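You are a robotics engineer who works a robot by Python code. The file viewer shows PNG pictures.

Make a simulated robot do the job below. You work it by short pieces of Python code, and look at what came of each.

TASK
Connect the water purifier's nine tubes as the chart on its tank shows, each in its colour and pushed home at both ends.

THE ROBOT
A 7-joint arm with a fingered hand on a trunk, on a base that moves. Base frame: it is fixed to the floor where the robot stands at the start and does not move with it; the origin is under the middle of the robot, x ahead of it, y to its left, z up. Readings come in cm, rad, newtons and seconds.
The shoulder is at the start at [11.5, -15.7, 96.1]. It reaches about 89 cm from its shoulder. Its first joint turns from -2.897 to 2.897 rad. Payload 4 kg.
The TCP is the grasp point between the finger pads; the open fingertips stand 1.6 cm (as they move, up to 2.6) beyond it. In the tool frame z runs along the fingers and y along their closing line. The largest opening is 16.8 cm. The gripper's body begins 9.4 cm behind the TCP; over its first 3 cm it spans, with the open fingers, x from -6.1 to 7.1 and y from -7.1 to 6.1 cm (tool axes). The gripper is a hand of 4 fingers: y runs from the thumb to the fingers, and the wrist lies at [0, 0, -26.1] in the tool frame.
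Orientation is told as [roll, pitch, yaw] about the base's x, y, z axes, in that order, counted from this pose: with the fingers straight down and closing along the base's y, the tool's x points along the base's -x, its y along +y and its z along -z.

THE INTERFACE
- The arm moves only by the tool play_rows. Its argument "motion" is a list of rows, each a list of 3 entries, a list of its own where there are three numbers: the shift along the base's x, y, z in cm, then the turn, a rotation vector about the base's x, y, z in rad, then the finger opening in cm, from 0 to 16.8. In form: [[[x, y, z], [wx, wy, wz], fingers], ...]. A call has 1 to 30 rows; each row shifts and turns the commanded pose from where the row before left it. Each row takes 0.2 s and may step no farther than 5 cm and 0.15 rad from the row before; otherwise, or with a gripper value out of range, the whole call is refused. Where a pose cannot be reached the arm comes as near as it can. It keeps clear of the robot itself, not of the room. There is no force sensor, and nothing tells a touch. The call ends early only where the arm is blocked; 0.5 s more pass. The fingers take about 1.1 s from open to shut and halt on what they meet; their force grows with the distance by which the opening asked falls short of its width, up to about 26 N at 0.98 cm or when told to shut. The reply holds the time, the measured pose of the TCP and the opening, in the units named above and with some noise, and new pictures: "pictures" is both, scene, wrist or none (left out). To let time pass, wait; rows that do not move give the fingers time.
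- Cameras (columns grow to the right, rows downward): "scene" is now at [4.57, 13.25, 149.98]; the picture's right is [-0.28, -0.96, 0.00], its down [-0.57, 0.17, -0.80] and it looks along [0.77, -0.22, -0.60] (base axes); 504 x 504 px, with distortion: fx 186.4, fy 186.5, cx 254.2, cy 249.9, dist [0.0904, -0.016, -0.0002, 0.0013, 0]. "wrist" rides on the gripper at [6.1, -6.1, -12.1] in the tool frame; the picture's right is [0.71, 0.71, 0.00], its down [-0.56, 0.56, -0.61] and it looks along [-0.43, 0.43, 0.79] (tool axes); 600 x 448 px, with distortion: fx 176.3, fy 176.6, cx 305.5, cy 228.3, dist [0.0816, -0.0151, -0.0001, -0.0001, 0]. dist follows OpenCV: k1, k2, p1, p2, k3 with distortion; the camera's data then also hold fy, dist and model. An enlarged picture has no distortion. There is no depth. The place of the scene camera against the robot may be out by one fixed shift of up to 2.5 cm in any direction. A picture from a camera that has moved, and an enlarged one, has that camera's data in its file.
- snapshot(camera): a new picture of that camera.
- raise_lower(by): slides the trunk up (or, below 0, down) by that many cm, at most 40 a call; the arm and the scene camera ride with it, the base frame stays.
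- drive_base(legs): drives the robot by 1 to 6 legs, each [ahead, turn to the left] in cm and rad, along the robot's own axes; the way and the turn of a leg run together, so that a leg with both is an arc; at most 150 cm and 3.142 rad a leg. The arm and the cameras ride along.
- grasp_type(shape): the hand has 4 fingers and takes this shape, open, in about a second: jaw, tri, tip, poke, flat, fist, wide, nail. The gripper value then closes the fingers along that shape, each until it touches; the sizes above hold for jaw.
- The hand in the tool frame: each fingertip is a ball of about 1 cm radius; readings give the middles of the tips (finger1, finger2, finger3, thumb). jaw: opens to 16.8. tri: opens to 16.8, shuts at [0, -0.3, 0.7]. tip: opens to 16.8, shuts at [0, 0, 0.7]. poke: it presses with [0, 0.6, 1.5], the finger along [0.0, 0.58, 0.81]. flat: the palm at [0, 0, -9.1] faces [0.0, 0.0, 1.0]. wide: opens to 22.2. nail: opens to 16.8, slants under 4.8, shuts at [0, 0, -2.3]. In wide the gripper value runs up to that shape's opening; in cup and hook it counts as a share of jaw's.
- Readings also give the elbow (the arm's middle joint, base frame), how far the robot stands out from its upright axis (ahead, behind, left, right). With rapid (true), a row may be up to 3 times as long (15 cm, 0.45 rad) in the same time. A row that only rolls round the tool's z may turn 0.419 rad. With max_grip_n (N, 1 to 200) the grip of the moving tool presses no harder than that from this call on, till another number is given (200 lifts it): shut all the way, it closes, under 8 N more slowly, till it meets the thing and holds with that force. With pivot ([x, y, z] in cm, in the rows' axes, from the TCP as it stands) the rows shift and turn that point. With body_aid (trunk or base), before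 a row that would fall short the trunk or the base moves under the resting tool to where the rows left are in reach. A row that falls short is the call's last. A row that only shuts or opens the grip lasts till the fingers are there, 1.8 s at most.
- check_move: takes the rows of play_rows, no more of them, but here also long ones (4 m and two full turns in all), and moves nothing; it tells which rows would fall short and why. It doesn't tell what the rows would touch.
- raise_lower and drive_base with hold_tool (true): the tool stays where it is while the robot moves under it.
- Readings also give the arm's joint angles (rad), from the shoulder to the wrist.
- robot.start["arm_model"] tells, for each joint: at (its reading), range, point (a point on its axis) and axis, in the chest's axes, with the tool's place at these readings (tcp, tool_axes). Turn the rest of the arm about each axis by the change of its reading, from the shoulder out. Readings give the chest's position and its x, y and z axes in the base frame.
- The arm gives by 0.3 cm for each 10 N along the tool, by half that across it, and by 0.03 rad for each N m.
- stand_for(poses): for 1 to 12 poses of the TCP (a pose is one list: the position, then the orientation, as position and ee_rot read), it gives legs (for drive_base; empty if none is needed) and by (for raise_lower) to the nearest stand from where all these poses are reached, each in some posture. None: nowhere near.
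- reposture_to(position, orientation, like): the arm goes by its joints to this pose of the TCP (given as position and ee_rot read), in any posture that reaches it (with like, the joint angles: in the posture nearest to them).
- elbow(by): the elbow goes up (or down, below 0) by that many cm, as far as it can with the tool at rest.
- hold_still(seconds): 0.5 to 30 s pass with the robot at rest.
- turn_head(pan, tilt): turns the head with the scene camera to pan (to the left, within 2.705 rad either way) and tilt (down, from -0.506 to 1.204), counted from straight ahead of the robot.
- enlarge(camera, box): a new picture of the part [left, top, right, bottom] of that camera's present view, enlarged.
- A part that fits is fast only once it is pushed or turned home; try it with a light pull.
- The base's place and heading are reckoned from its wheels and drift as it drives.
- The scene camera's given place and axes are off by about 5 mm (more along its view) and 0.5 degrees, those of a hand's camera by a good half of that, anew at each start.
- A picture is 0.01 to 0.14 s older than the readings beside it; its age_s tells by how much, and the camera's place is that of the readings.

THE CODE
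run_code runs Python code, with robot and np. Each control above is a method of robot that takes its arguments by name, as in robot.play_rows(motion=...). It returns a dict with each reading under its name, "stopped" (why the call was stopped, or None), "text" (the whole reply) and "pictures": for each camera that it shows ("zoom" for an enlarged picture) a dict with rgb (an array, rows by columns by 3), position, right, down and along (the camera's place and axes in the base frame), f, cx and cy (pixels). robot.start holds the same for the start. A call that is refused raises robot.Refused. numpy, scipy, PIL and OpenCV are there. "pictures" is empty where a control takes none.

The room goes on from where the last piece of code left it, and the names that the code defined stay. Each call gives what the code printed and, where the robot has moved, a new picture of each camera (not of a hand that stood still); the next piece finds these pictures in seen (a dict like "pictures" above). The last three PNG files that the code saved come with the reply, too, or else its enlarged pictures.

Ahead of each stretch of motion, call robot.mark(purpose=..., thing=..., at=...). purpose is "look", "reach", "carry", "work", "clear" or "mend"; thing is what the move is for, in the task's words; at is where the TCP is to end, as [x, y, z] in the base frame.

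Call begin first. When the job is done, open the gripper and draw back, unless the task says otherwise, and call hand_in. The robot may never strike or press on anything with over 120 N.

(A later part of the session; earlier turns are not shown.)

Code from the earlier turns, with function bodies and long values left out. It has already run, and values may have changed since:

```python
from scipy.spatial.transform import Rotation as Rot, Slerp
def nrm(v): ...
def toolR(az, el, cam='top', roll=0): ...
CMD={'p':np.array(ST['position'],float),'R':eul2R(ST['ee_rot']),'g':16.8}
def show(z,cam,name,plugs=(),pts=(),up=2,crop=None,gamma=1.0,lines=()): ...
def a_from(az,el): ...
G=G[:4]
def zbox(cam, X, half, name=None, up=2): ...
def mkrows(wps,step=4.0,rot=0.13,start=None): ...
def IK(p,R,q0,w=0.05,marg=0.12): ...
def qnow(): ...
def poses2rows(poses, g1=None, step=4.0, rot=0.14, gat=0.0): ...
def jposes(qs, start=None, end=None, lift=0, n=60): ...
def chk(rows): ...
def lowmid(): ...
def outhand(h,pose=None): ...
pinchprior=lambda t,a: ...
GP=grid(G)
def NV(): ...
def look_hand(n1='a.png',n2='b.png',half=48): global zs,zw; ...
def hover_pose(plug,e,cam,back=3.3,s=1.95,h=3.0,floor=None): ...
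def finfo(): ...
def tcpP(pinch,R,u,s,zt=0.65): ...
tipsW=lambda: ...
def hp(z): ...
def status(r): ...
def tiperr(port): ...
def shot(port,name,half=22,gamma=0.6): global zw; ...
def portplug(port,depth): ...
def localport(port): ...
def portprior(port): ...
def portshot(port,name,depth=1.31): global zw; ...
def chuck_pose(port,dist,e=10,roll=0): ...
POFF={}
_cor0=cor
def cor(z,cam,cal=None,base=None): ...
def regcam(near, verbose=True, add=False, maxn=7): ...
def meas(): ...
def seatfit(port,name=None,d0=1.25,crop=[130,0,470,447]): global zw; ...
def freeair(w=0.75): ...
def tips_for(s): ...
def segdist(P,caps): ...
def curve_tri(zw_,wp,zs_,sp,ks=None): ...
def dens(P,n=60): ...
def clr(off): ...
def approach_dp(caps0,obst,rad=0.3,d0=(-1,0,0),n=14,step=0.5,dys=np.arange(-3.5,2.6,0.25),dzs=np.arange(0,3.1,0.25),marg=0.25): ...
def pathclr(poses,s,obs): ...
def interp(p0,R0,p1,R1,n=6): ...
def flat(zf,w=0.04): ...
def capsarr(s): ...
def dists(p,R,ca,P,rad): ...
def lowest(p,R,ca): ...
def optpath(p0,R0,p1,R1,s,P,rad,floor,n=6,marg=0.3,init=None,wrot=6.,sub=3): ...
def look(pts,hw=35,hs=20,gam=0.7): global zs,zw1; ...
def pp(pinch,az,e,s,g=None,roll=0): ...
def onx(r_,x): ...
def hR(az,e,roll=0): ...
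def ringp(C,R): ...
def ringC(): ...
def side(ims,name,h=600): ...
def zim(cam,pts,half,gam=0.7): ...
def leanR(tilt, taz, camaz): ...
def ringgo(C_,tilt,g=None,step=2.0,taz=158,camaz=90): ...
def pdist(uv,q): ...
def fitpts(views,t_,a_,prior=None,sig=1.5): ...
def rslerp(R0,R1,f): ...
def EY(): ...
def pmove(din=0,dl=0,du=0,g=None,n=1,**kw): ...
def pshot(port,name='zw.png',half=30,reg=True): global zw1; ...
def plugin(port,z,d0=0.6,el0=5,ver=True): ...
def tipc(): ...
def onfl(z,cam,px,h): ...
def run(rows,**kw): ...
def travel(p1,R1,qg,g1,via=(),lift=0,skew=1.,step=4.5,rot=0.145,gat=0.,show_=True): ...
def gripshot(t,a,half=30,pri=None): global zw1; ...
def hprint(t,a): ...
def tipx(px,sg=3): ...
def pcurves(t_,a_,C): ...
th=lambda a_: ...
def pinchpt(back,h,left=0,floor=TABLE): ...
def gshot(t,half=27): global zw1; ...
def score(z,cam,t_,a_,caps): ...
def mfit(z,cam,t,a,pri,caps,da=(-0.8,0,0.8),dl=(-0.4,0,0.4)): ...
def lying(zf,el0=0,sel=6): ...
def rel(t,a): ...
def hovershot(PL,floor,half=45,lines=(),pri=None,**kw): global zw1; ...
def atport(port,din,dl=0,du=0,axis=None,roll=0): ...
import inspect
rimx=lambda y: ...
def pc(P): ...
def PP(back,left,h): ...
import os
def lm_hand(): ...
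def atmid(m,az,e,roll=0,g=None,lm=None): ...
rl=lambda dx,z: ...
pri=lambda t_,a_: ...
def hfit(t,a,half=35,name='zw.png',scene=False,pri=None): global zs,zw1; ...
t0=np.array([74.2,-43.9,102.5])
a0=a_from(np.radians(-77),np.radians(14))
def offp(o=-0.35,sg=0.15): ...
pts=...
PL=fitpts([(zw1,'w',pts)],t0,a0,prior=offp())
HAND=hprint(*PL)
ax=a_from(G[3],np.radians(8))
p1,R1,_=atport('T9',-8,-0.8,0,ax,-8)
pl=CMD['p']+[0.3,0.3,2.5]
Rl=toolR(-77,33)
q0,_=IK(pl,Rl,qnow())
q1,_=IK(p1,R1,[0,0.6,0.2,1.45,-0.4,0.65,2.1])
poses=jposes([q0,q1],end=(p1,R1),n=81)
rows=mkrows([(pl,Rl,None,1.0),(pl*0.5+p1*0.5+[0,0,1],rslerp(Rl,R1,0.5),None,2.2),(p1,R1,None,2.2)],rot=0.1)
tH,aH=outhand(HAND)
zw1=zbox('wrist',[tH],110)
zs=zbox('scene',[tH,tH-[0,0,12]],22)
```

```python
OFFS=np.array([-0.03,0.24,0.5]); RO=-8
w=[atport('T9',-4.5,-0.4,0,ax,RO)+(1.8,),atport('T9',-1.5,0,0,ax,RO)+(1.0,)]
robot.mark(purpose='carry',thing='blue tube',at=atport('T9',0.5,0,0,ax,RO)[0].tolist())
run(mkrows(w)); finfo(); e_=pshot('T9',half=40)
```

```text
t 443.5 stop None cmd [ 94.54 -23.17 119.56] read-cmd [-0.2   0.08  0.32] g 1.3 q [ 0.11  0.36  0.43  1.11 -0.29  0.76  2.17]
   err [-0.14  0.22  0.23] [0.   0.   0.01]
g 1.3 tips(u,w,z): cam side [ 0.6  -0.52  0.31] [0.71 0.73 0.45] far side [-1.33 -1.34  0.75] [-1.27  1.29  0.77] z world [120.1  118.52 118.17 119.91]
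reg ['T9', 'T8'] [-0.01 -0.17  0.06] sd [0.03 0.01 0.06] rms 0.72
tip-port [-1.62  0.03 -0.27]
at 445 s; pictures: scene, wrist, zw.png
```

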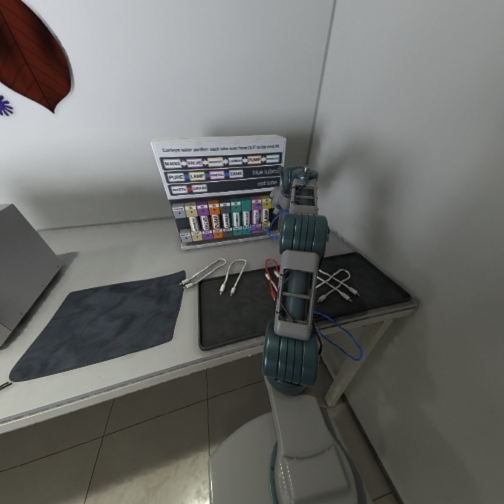

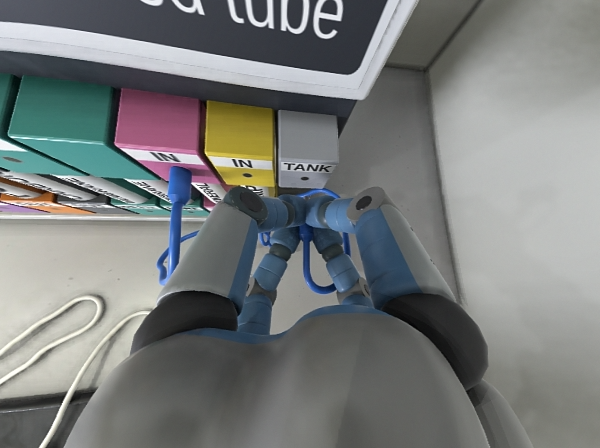

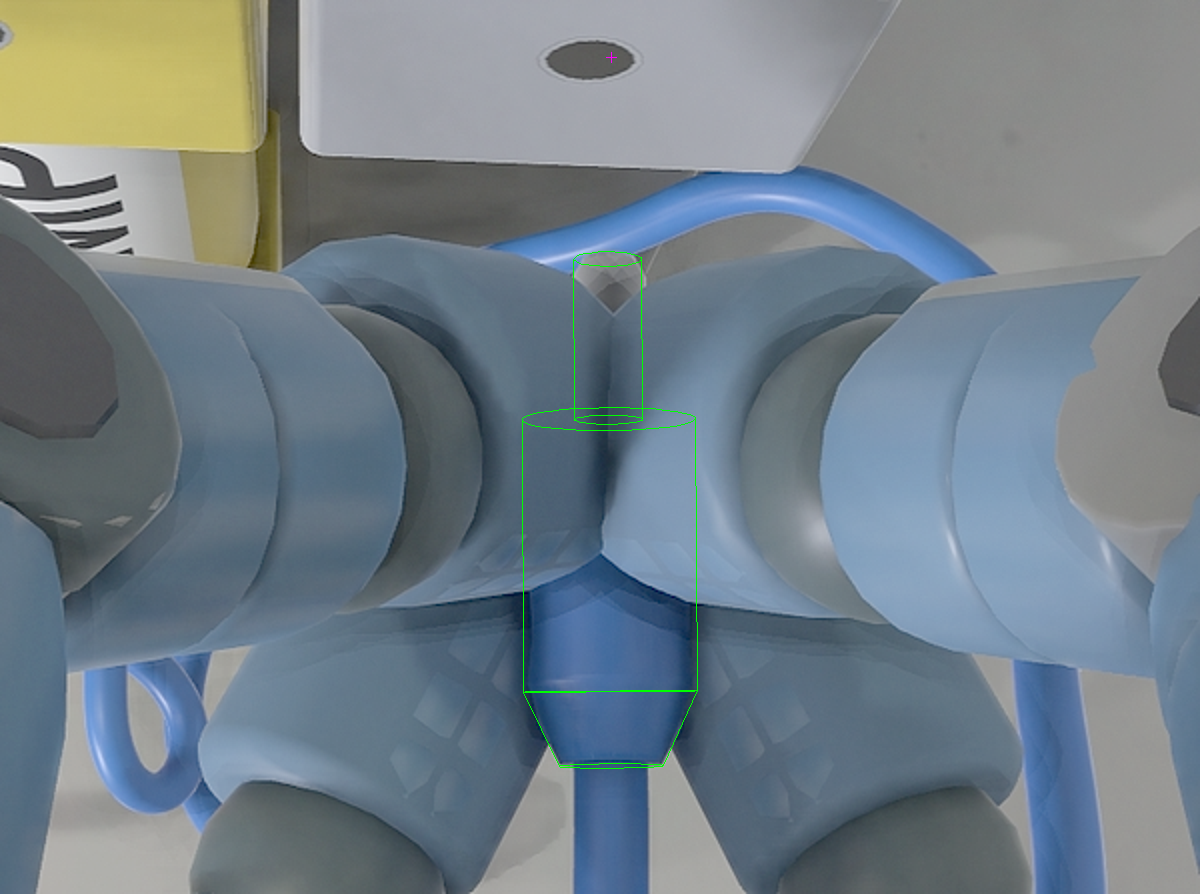

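```python
e_=pshot('T9',half=40)
print(zw1['position'],list(POFF.items())[-2:])
```

```text
reg ['T9', 'T8'] [-0.   -0.18  0.07] sd [0.03 0.01 0.06] rms 0.74
tip-port [-1.62 -0.15 -0.2 ]
[ 91.35 -20.63 134.15] [((np.float64(91.37), np.float64(-20.62), np.float64(134.15)), array([-0.01, -0.17,  0.06])), ((np.float64(91.35), np.float64(-20.63), np.float64(134.15)), array([-0.  , -0.18,  0.07]))]
at 445 s; pictures: zw.png
```

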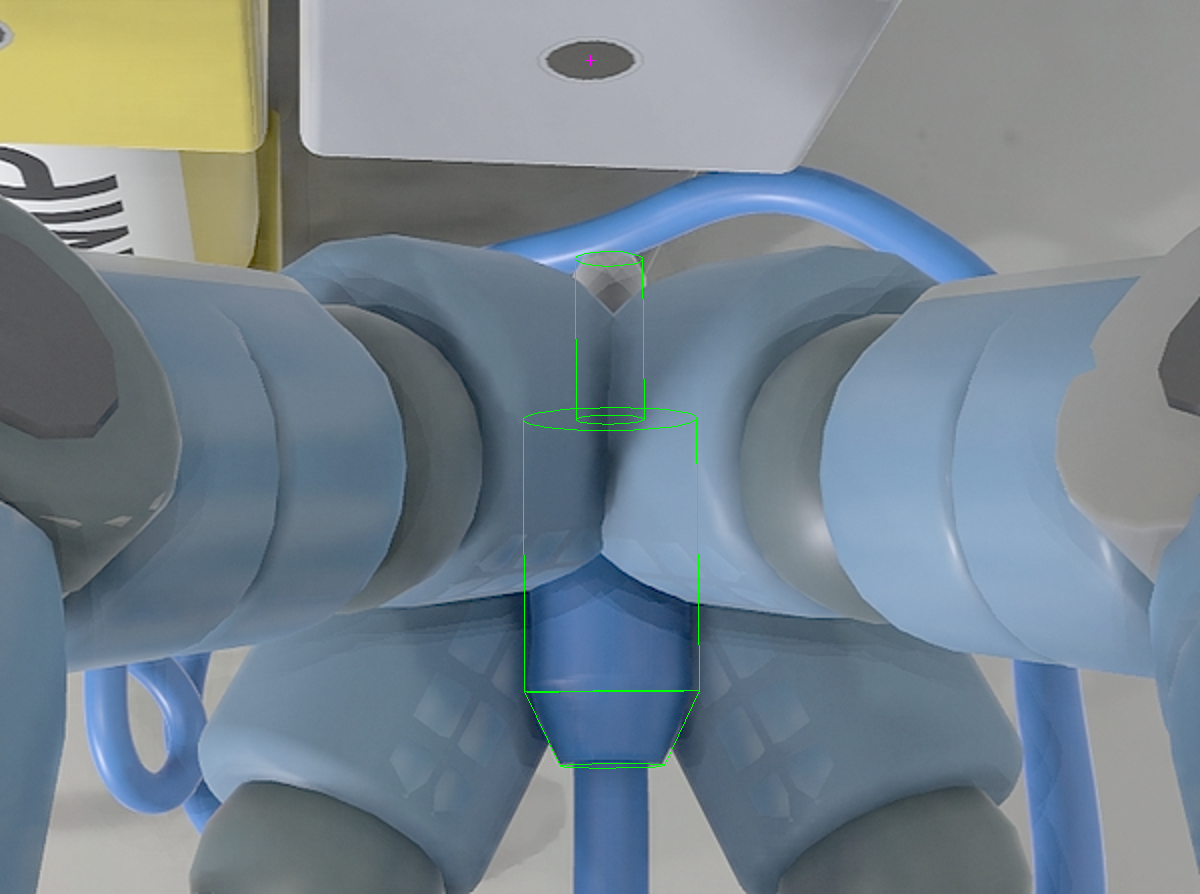

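```python
def poff(pos):
    if not POFF: return np.zeros(3)
    K=list(POFF.keys()); d=np.linalg.norm(np.array(K)-np.array(pos),axis=1); i=len(d)-1-int(np.argmin(d[::-1]))
    return POFF[K[i]] if d[i]<0.07 else np.zeros(3)
def cor(z,cam,cal=None,base=None):
    o=_cor0(z,cam,cal,base)
    if cal is None and cam=='w': o['position']=o['position']+poff(z['position'])
    return o
def meas():
    s=robot.snapshot(camera='wrist')['pictures']['wrist']; p,R=hp(s); return p+poff(s['position']),R
_regcam=globals().get('_regcam',regcam)
def regcam(near,**kw):
    s=robot.snapshot(camera='wrist')['pictures']['wrist']
    for k in list(POFF):
        if np.linalg.norm(np.array(k)-s['position'])<0.15: POFF.pop(k)
    return _regcam(near,**kw)
pmove(1.3,0.15,0.2,n=3); e_=pshot('T9',half=24)
```

```text
t 445.8 stop None cmd [ 95.85 -23.07 119.76] read-cmd [-0.07  0.05  0.52] g 1.3 q [ 0.12  0.32  0.49  1.01 -0.28  0.8   2.19]
   err [-0.04  0.16  0.35] [0.   0.   0.01]
reg ['T9'] [-0.05 -0.11 -0.01] sd [0.04 0.02 0.1 ] rms 0.54
tip-port [-0.25 -0.02  0.03]
at 446 s; pictures: scene, wrist, zw.png
```

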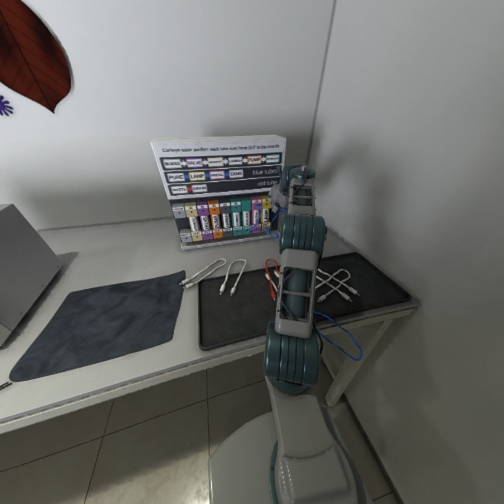

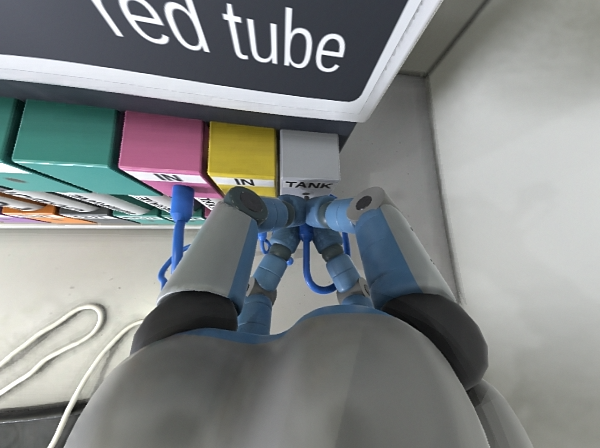

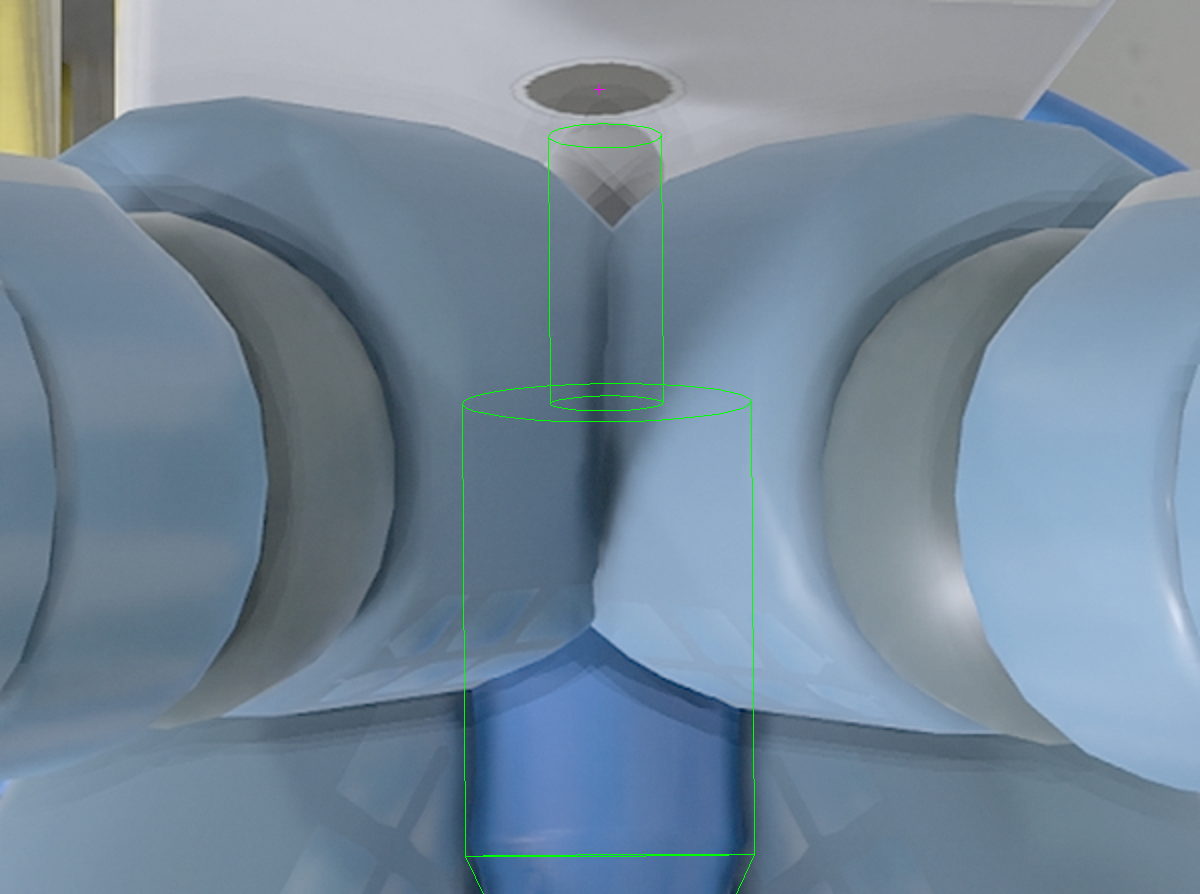

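```python
robot.mark(purpose='work',thing='blue tube',at=(CMD['p']+NV()*0.8).tolist())
POFFl=poff(zw1['position']).copy()
pmove(0.55,0.01,0.02,n=3)
def keepreg():
    s=robot.snapshot(camera='wrist')['pictures']['wrist']; POFF[tuple(np.round(s['position'],3))]=POFFl.copy()
keepreg(); finfo(); e_=pshot('T9',half=24,reg=False)
```

```text
t 447.0 stop None cmd [ 96.4  -23.08 119.78] read-cmd [-0.17 -0.03  0.29] g 1.3 q [ 0.13  0.31  0.52  0.96 -0.27  0.81  2.19]
   err [-0.13  0.22  0.42] [0.   0.   0.01]
g 1.3 tips(u,w,z): cam side [ 0.6  -0.52  0.31] [0.71 0.73 0.45] far side [-1.33 -1.34  0.75] [-1.27  1.29  0.77] z world [120.5  118.91 118.57 120.31]
tip-port [0.19 0.05 0.14]
at 447 s; pictures: scene, wrist, zw.png
```

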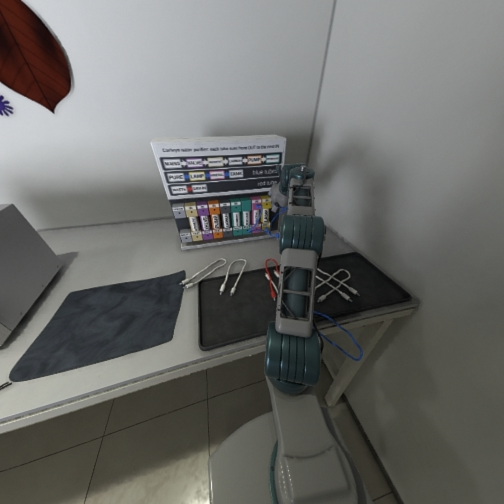

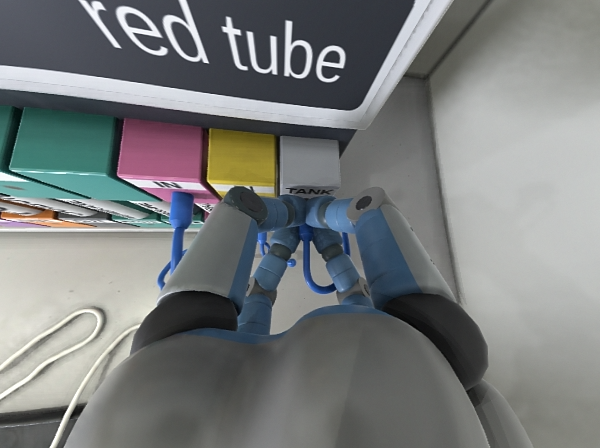

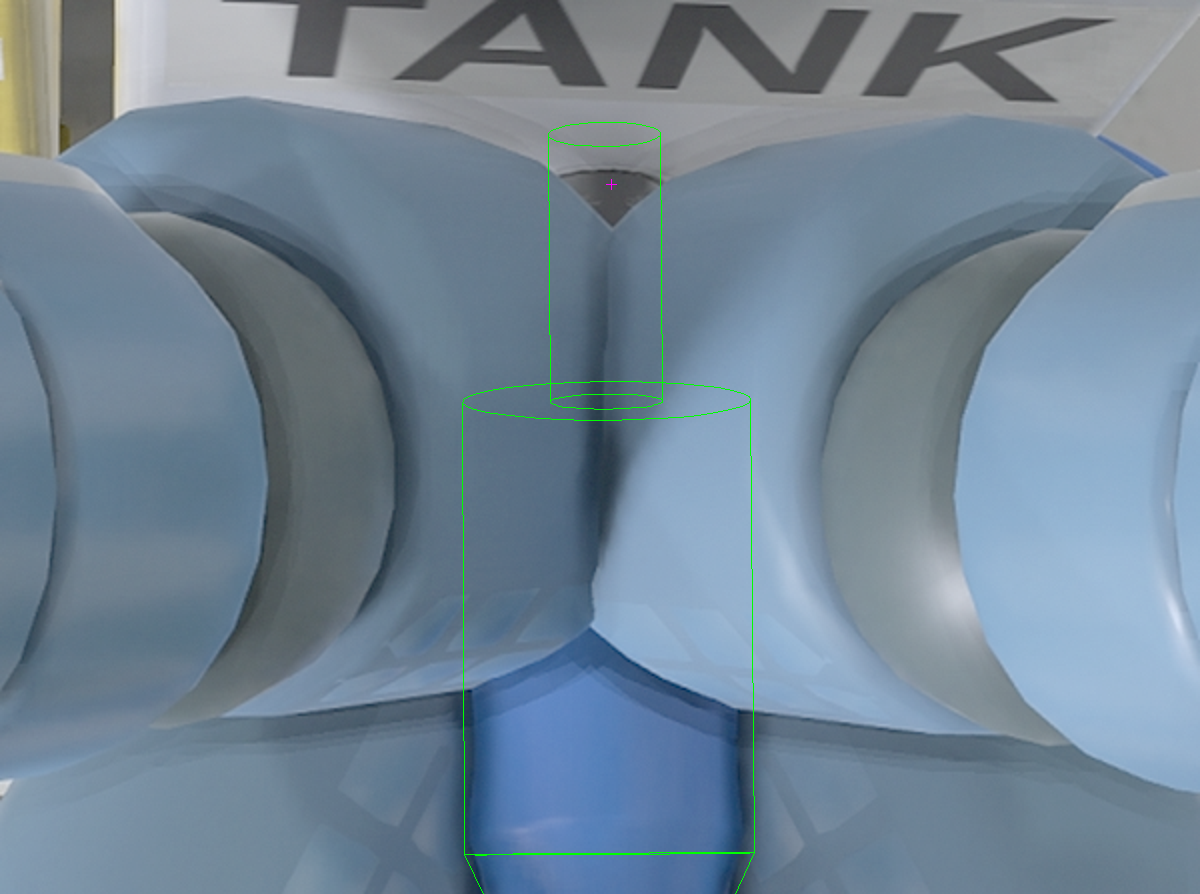

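```python
pmove(0.6,-0.03,-0.08,n=3); keepreg(); finfo(); e_=pshot('T9',half=30,reg=False)
```

```text
t 448.4 stop None cmd [ 97.   -23.13 119.7 ] read-cmd [-0.33  0.19  0.44] g 1.3 q [ 0.14  0.29  0.55  0.93 -0.27  0.83  2.2 ]
   err [-0.41  0.16  0.39] [0.   0.   0.01]
g 1.3 tips(u,w,z): cam side [ 0.6  -0.52  0.31] [0.71 0.73 0.45] far side [-1.33 -1.34  0.75] [-1.27  1.29  0.77] z world [120.38 118.8  118.45 120.19]
tip-port [ 0.52 -0.05  0.01]
at 448 s; pictures: scene, wrist, zw.png
```

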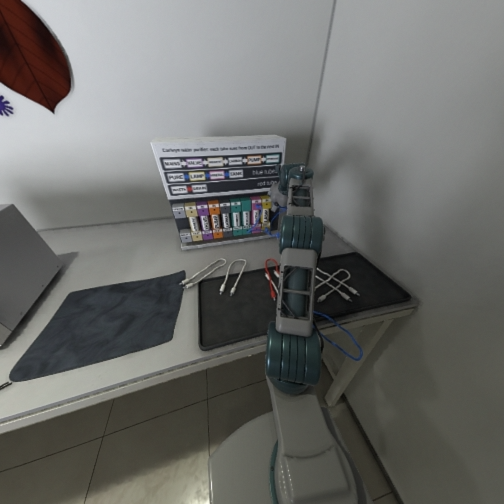

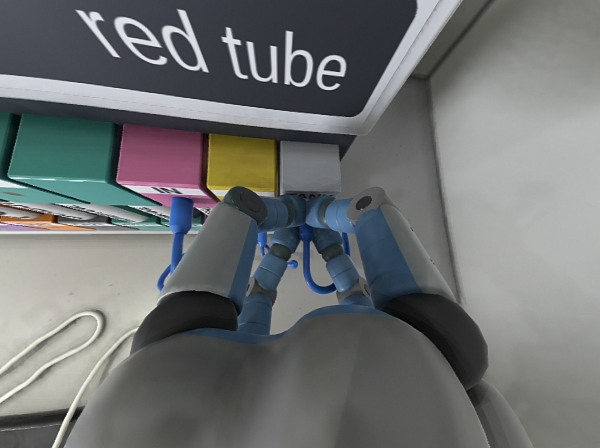

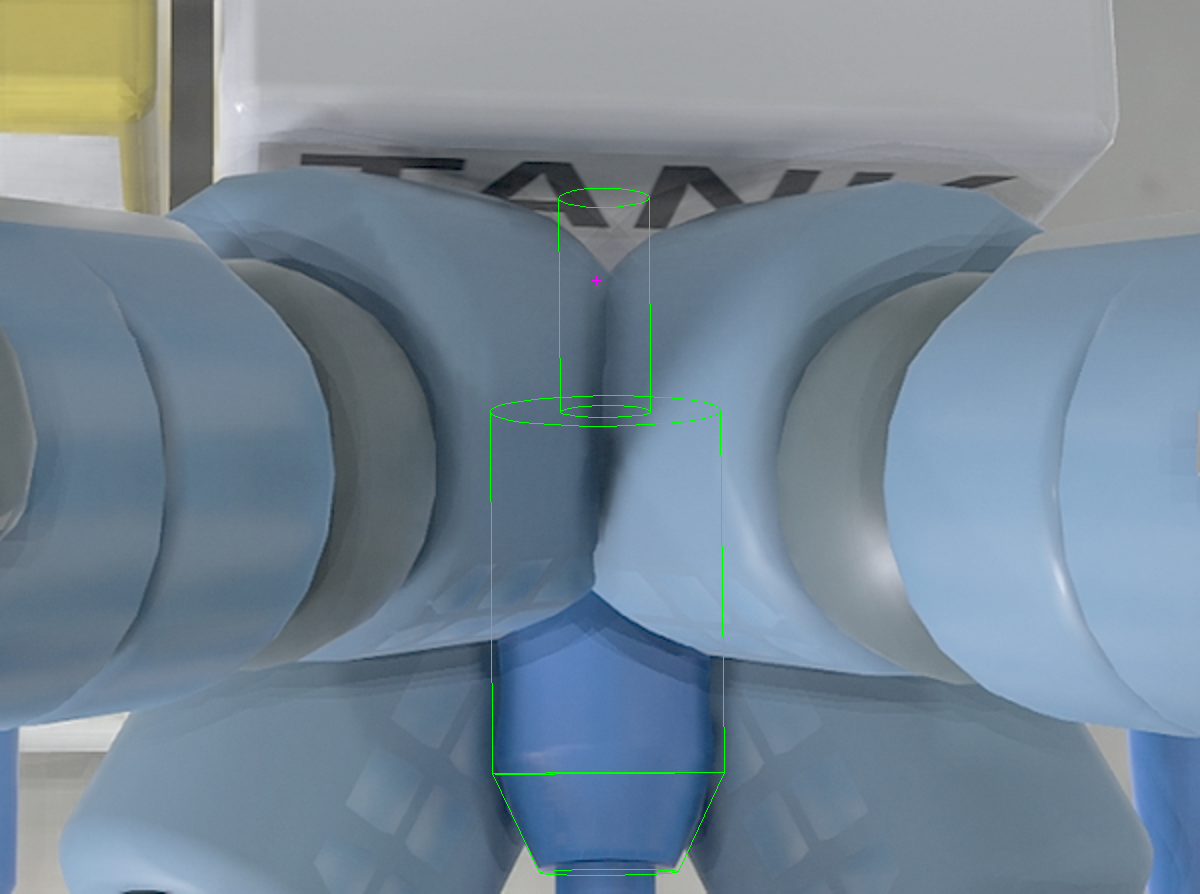

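```python
LM=lm_hand(); m0=lowmid(); print(m0-GP['T9'])
OFFS=np.array([-0.1,0.1,0.39]); azG=np.degrees(G[3])
mt=GP['T9']-NV()*2.36+[0,0,-0.14]
def Rr(e,roll): return toolR(azG,e,'top',roll)
print(np.degrees(Rot.from_matrix(CMD['R']@Rr(42.4,-8).T).as_rotvec()))
OFFS=meas()[0]-CMD['p']; OFFS[0]=-0.12; print(OFFS)
w=[atmid(m0*0.5+mt*0.5,azG,34,-6),atmid(mt,azG,24,-4)]
rows=mkrows(w,rot=0.06); chk(rows); run(rows); keepreg(); finfo(); print(lowmid()-GP['T9'])
zw1=zbox('wrist',[lowmid()],34); pl_=(GP['T9']+NV()*0.52,NV()); show(zw1,'w','zw.png',[pl_],gamma=0.55,pts=[GP['T9']])
```

```text
[-2.41  0.02 -0.53]
[-0.46 -0.15 -1.69]
[-0.12  0.05  0.38]
6 rows: every row is in reach
t 450.1 stop None cmd [ 96.22 -23.15 120.12] read-cmd [-0.08  0.15  0.26] g 1.29 q [ 0.12  0.45  0.37  1.43 -0.48  0.22  2.17]
   err [-0.05  0.1   0.22] [-0.    0.    0.01]
g 1.29 tips(u,w,z): cam side [ 0.6  -0.52  0.31] [0.71 0.73 0.45] far side [-1.3  -1.26  0.81] [-1.27  1.29  0.77] z world [120.8  118.91 118.78 120.75]
[-2.32  0.07 -0.31]
at 450 s; pictures: scene, wrist, zw.png
```

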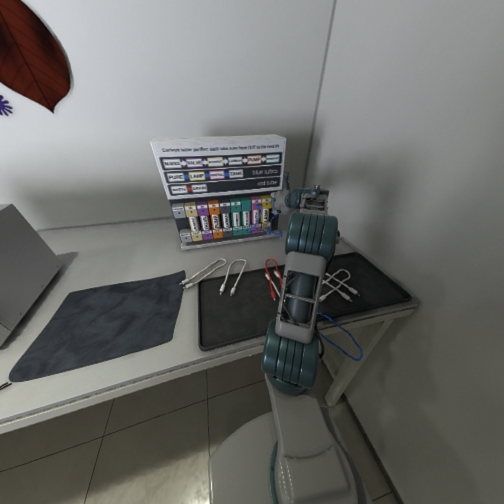

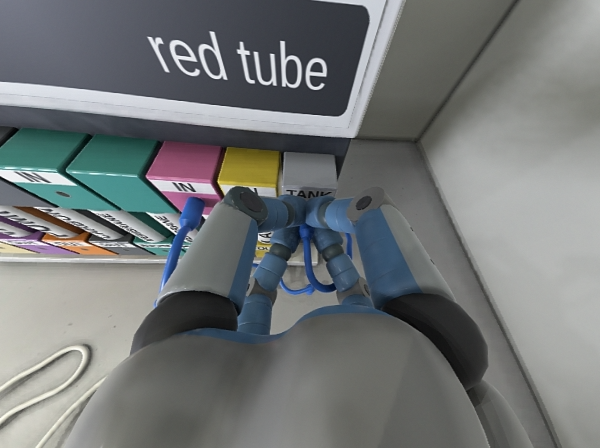

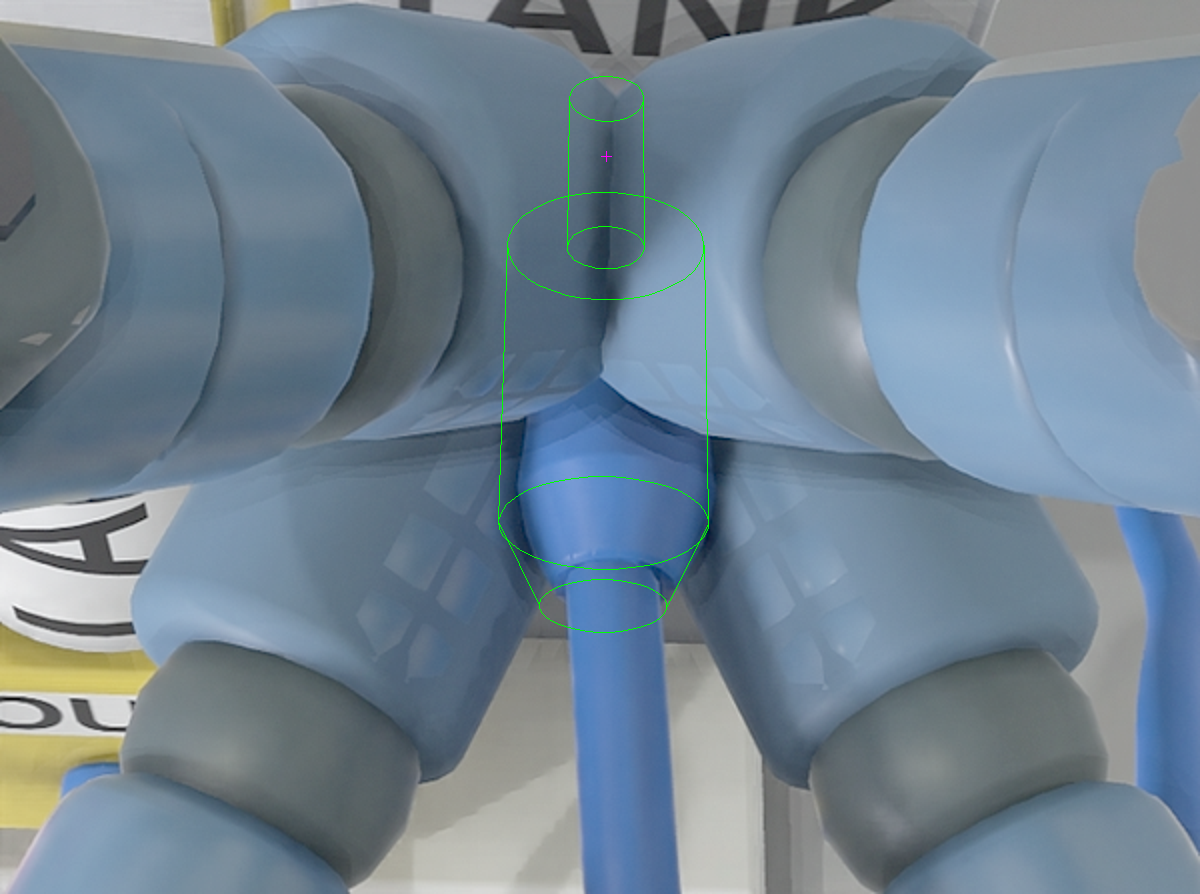

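```python
run([[[0,0,0],[0,0,0],0.0]],max_grip_n=200,quiet=True); keepreg(); finfo(); p0=meas()[0]; c0=CMD['p'].copy(); print(lowmid()-GP['T9'])
for k in range(2):
    pmove(0.45,0,0.05 if k==0 else 0,n=2,quiet=True); keepreg(); print('cmd',((CMD['p']-c0)@NV()).round(2),'adv',(meas()[0]-p0).round(2)); finfo()
zw1=zbox('wrist',[lowmid()],34); pl_=(GP['T9']+NV()*1.31,NV()); show(zw1,'w','zw.png',[pl_],gamma=0.55,pts=[GP['T9']]); print(lowmid()-GP['T9'])
```

```text
g 1.28 tips(u,w,z): cam side [ 0.65 -0.62  0.31] [0.63 0.64 0.36] far side [-1.26 -1.32  0.69] [-1.22  1.2   0.73] z world [120.79 118.95 118.79 120.66]
[-2.28  0.07 -0.29]
cmd 0.45 adv [ 0.1  -0.08 -0.05]
g 1.28 tips(u,w,z): cam side [ 0.65 -0.62  0.31] [0.63 0.64 0.36] far side [-1.26 -1.32  0.69] [-1.22  1.2   0.73] z world [120.74 118.9  118.74 120.61]
cmd 0.9 adv [0.18 0.04 0.1 ]
g 1.29 tips(u,w,z): cam side [ 0.65 -0.62  0.31] [0.63 0.64 0.36] far side [-1.26 -1.32  0.69] [-1.22  1.2   0.73] z world [120.88 119.04 118.89 120.76]
[-2.11  0.12 -0.19]
at 459 s; pictures: scene, wrist, zw.png
```

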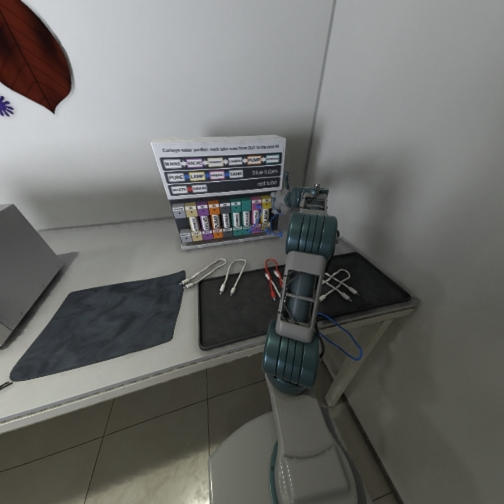

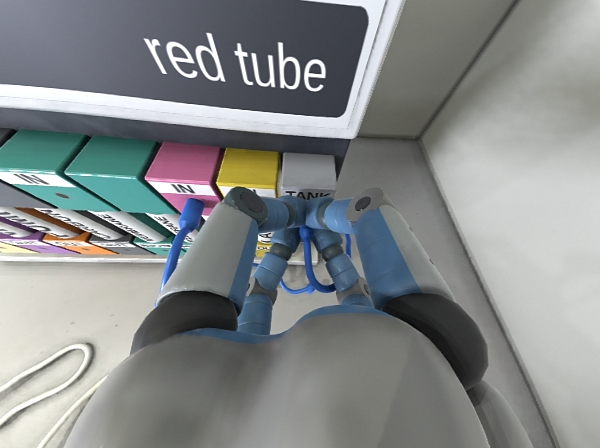

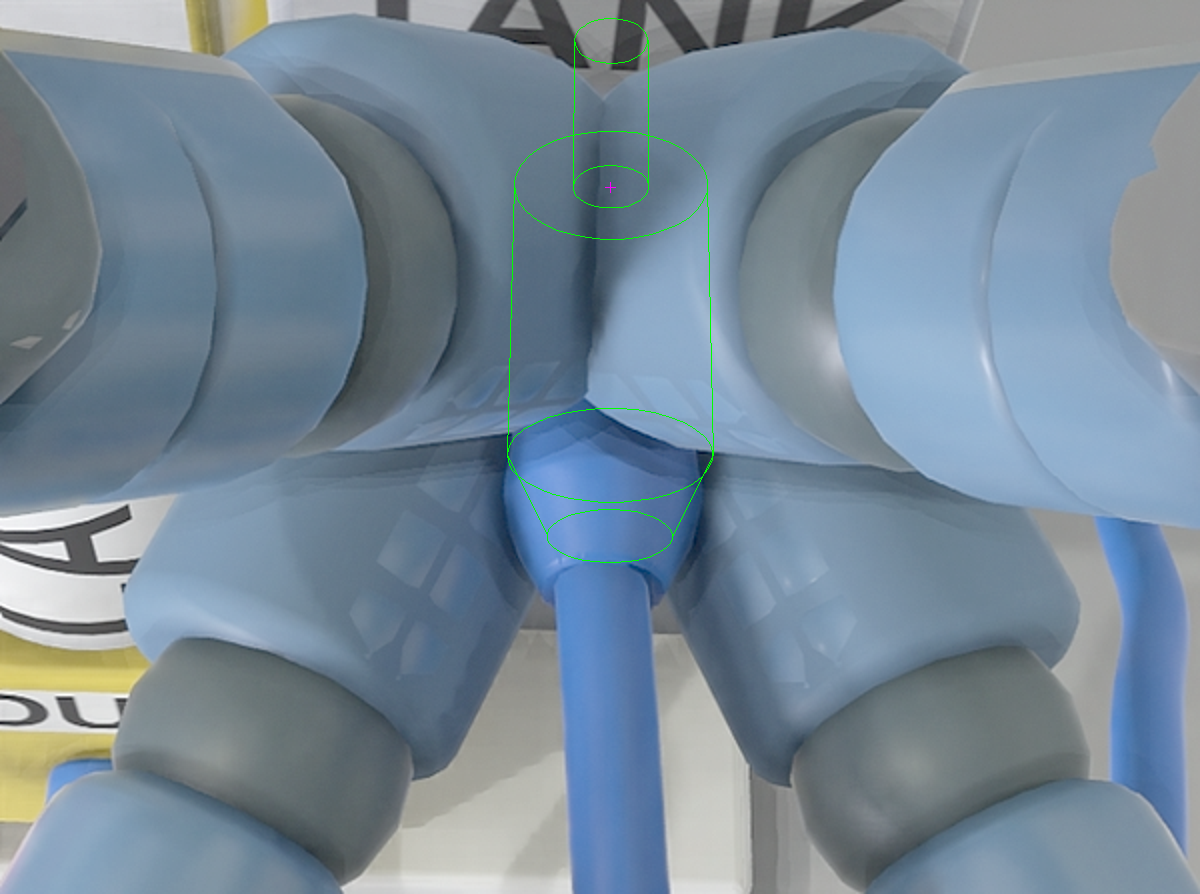

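```python
for k in range(2):
    pmove(0.3,0,0,n=1,quiet=True); keepreg(); adv=meas()[0]-p0; print('cmd',((CMD['p']-c0)@NV()).round(2),'adv',adv.round(2)); finfo()
    if adv@NV()>0.55: break
zw1=zbox('wrist',[lowmid()],34); show(zw1,'w','zw.png',[pl_],gamma=0.55,pts=[GP['T9']]); print(lowmid()-GP['T9'])
```

```text
cmd 1.2 adv [ 0.39 -0.2   0.13]
g 1.29 tips(u,w,z): cam side [ 0.65 -0.62  0.31] [0.63 0.64 0.36] far side [-1.26 -1.32  0.69] [-1.22  1.2   0.73] z world [120.92 119.08 118.93 120.79]
cmd 1.5 adv [ 0.64 -0.17  0.25]
g 1.29 tips(u,w,z): cam side [ 0.65 -0.62  0.31] [0.63 0.64 0.36] far side [-1.26 -1.32  0.69] [-1.22  1.2   0.73] z world [121.04 119.2  119.04 120.91]
[-1.63 -0.09 -0.03]
at 463 s; pictures: scene, wrist, zw.png
```

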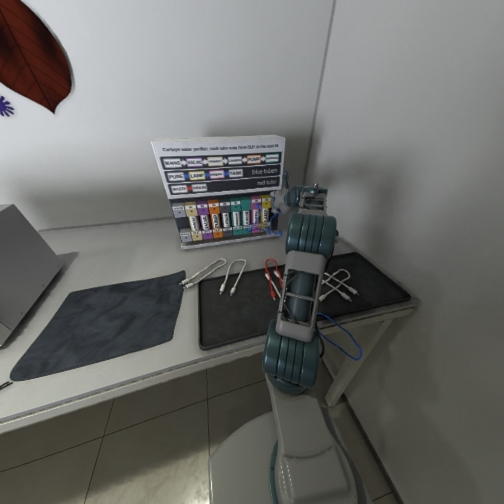

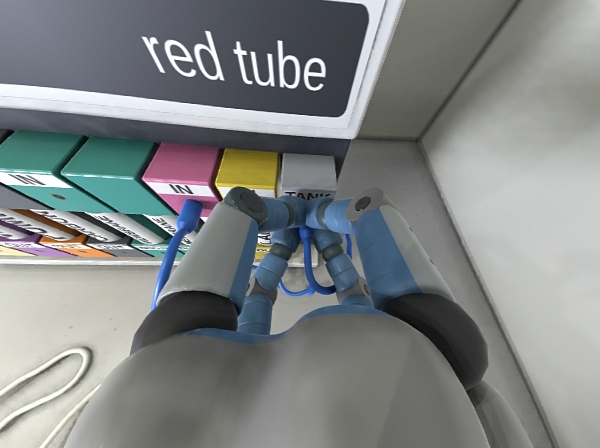

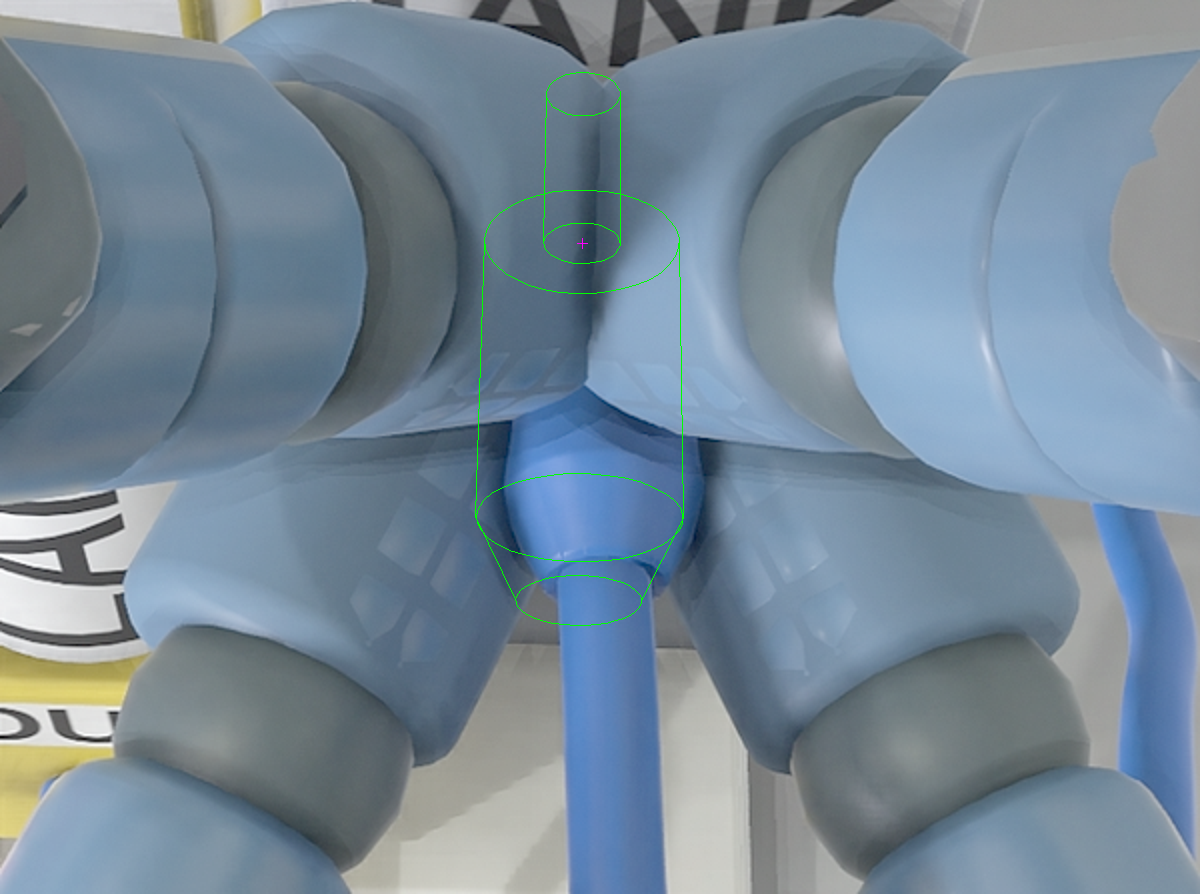

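```python
zA=zbox('scene',[GP['T0'],GP['B9'] if 'B9' in GP else GP['B8'],GP['T9']+[4,0,22]],10)
pmove(-1.25,0,0.0,n=3); keepreg(); print('adv',(meas()[0]-p0).round(2))
zB=zbox('scene',[GP['T0'],GP['B9'] if 'B9' in GP else GP['B8'],GP['T9']+[4,0,22]],10)
side([show(zA,'s','a.png',pts=list(GP.values())),show(zB,'s','a.png',pts=list(GP.values()))],'a.png',h=900)
zw1=zbox('wrist',[lowmid()],34); show(zw1,'w','zw.png',[pl_],gamma=0.55,pts=[GP['T9']]); print(lowmid()-GP['T9'])
```

```text
t 466.3 stop None cmd [ 96.47 -23.16 120.17] read-cmd [-0.03  0.05  0.14] g 1.29 q [ 0.13  0.45  0.38  1.41 -0.48  0.23  2.17]
   err [0.05 0.11 0.13] [0.   0.01 0.01]
adv [ 0.26 -0.07  0.02]
[-1.97  0.19 -0.19]
at 469 s; pictures: scene, wrist, a.png, zw.png
```

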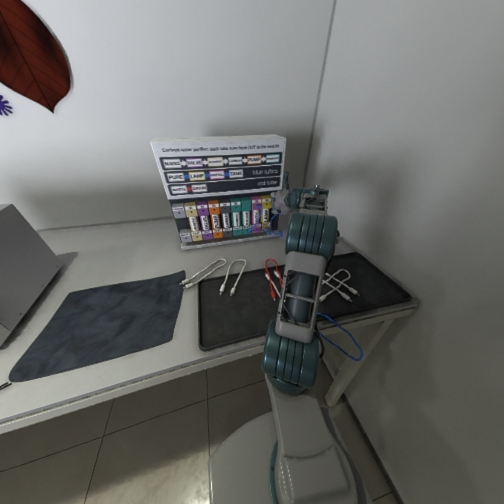

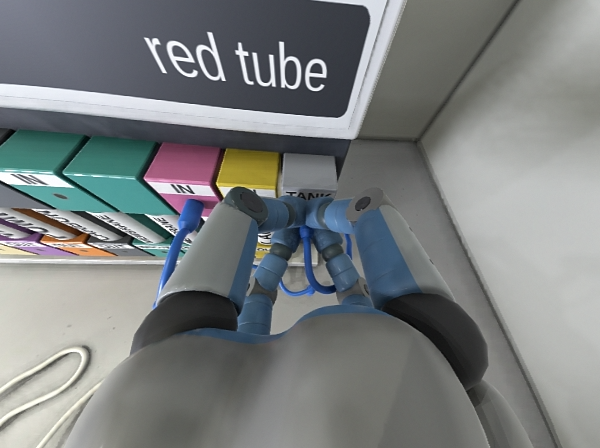

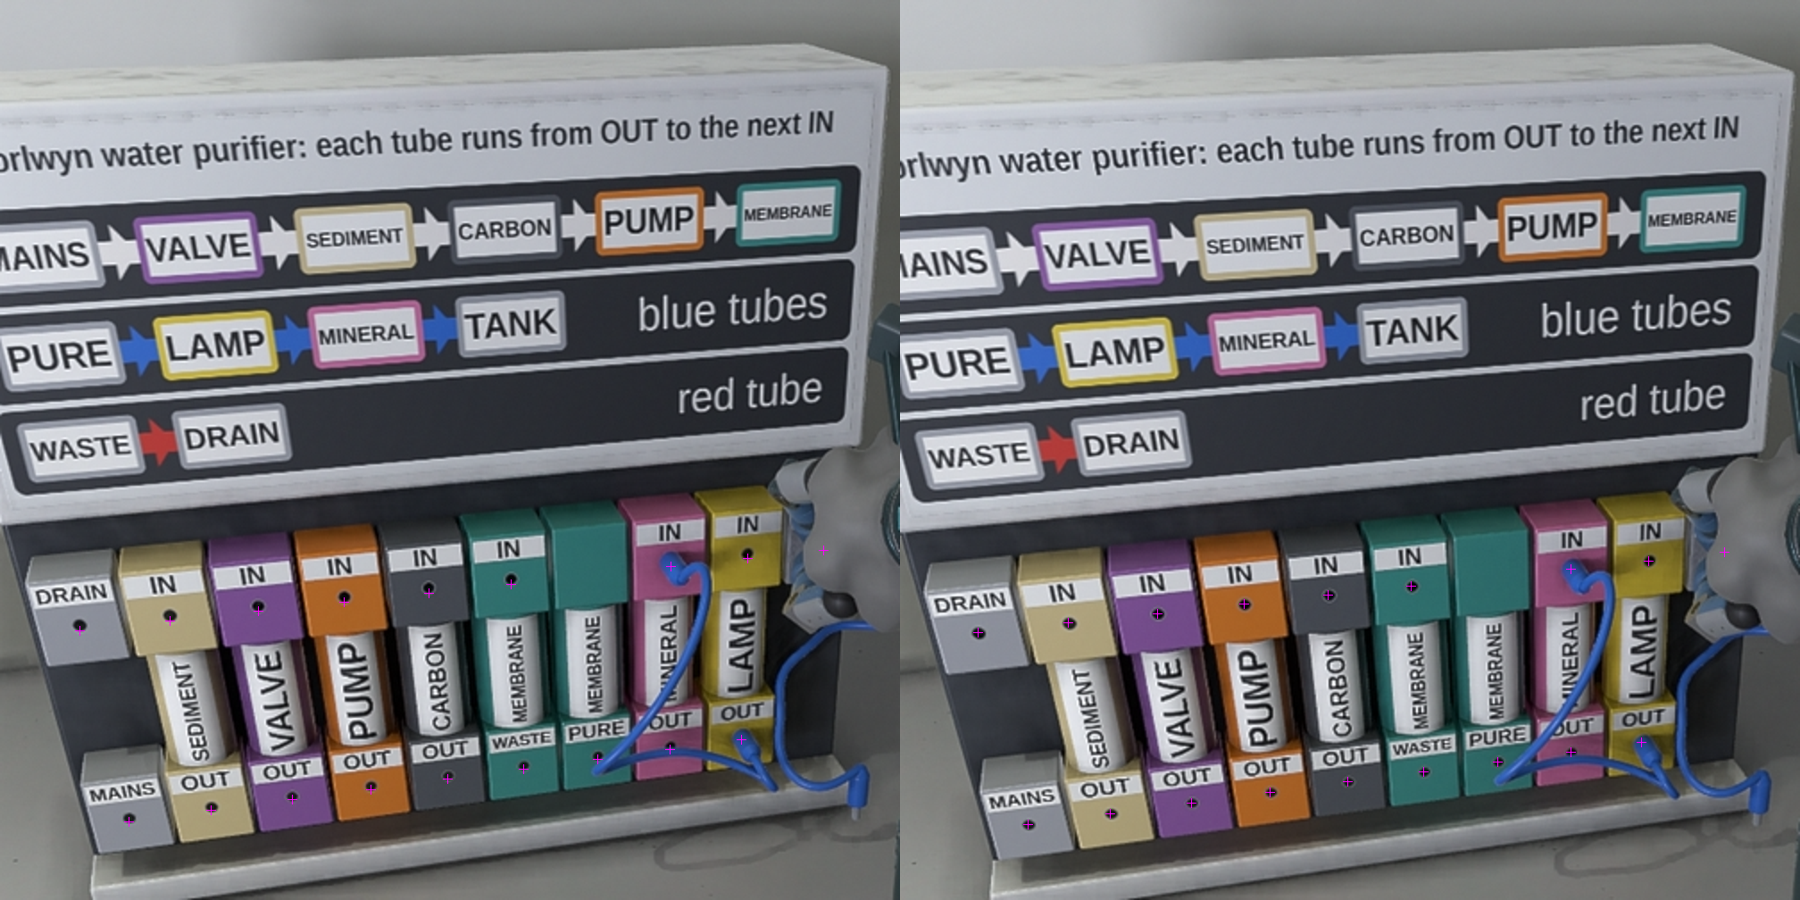

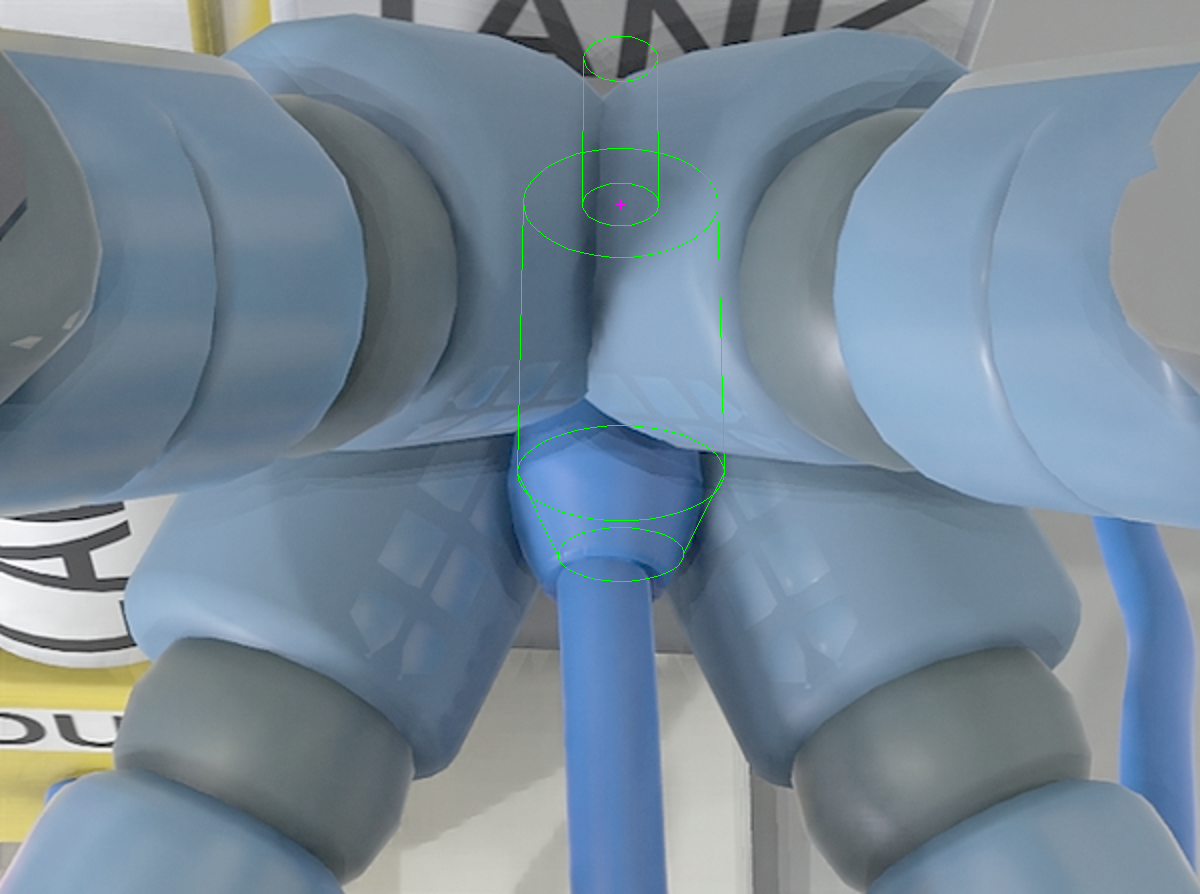

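```python
pc_,Rc_=chuck_pose('T9',2.4,e=14,roll=-2)
OFFS=np.array([-0.05,0.1,0.25])
run([[[0,0,0],[0,0,0],3.6]],quiet=True)
rows=mkrows([(pc_-OFFS,Rc_,None)],step=0.5,rot=0.07); run(rows); finfo()
regcam('T9'); d_=seatfit('T9','zw.png',d0=1.1,crop=None); print(tipc()-GP['T9'])
```

```text
t 473.9 stop None cmd [ 95.64 -23.3  119.06] read-cmd [-0.01  0.16  0.48] g 3.56 q [ 0.12  0.52  0.36  1.64 -0.58 -0.11  2.08]
   err [-0.18  0.26  0.43] [-0.  0.  0.]
g 3.56 tips(u,w,z): cam side [ 1.92 -1.82  0.69] [1.92 1.89 0.66] far side [-1.97 -1.9   0.74] [-1.92  1.98  0.7 ] z world [121.22 117.44 117.35 121.08]
reg ['T5', 'B3', 'B2'] [ 0.23 -0.04 -0.01] sd [0.06 0.08 0.06] rms 0.88
T9 depth 1.07 gap 0.24
[-2.21  0.26  0.12]
at 476 s; pictures: scene, wrist, zw.png
```

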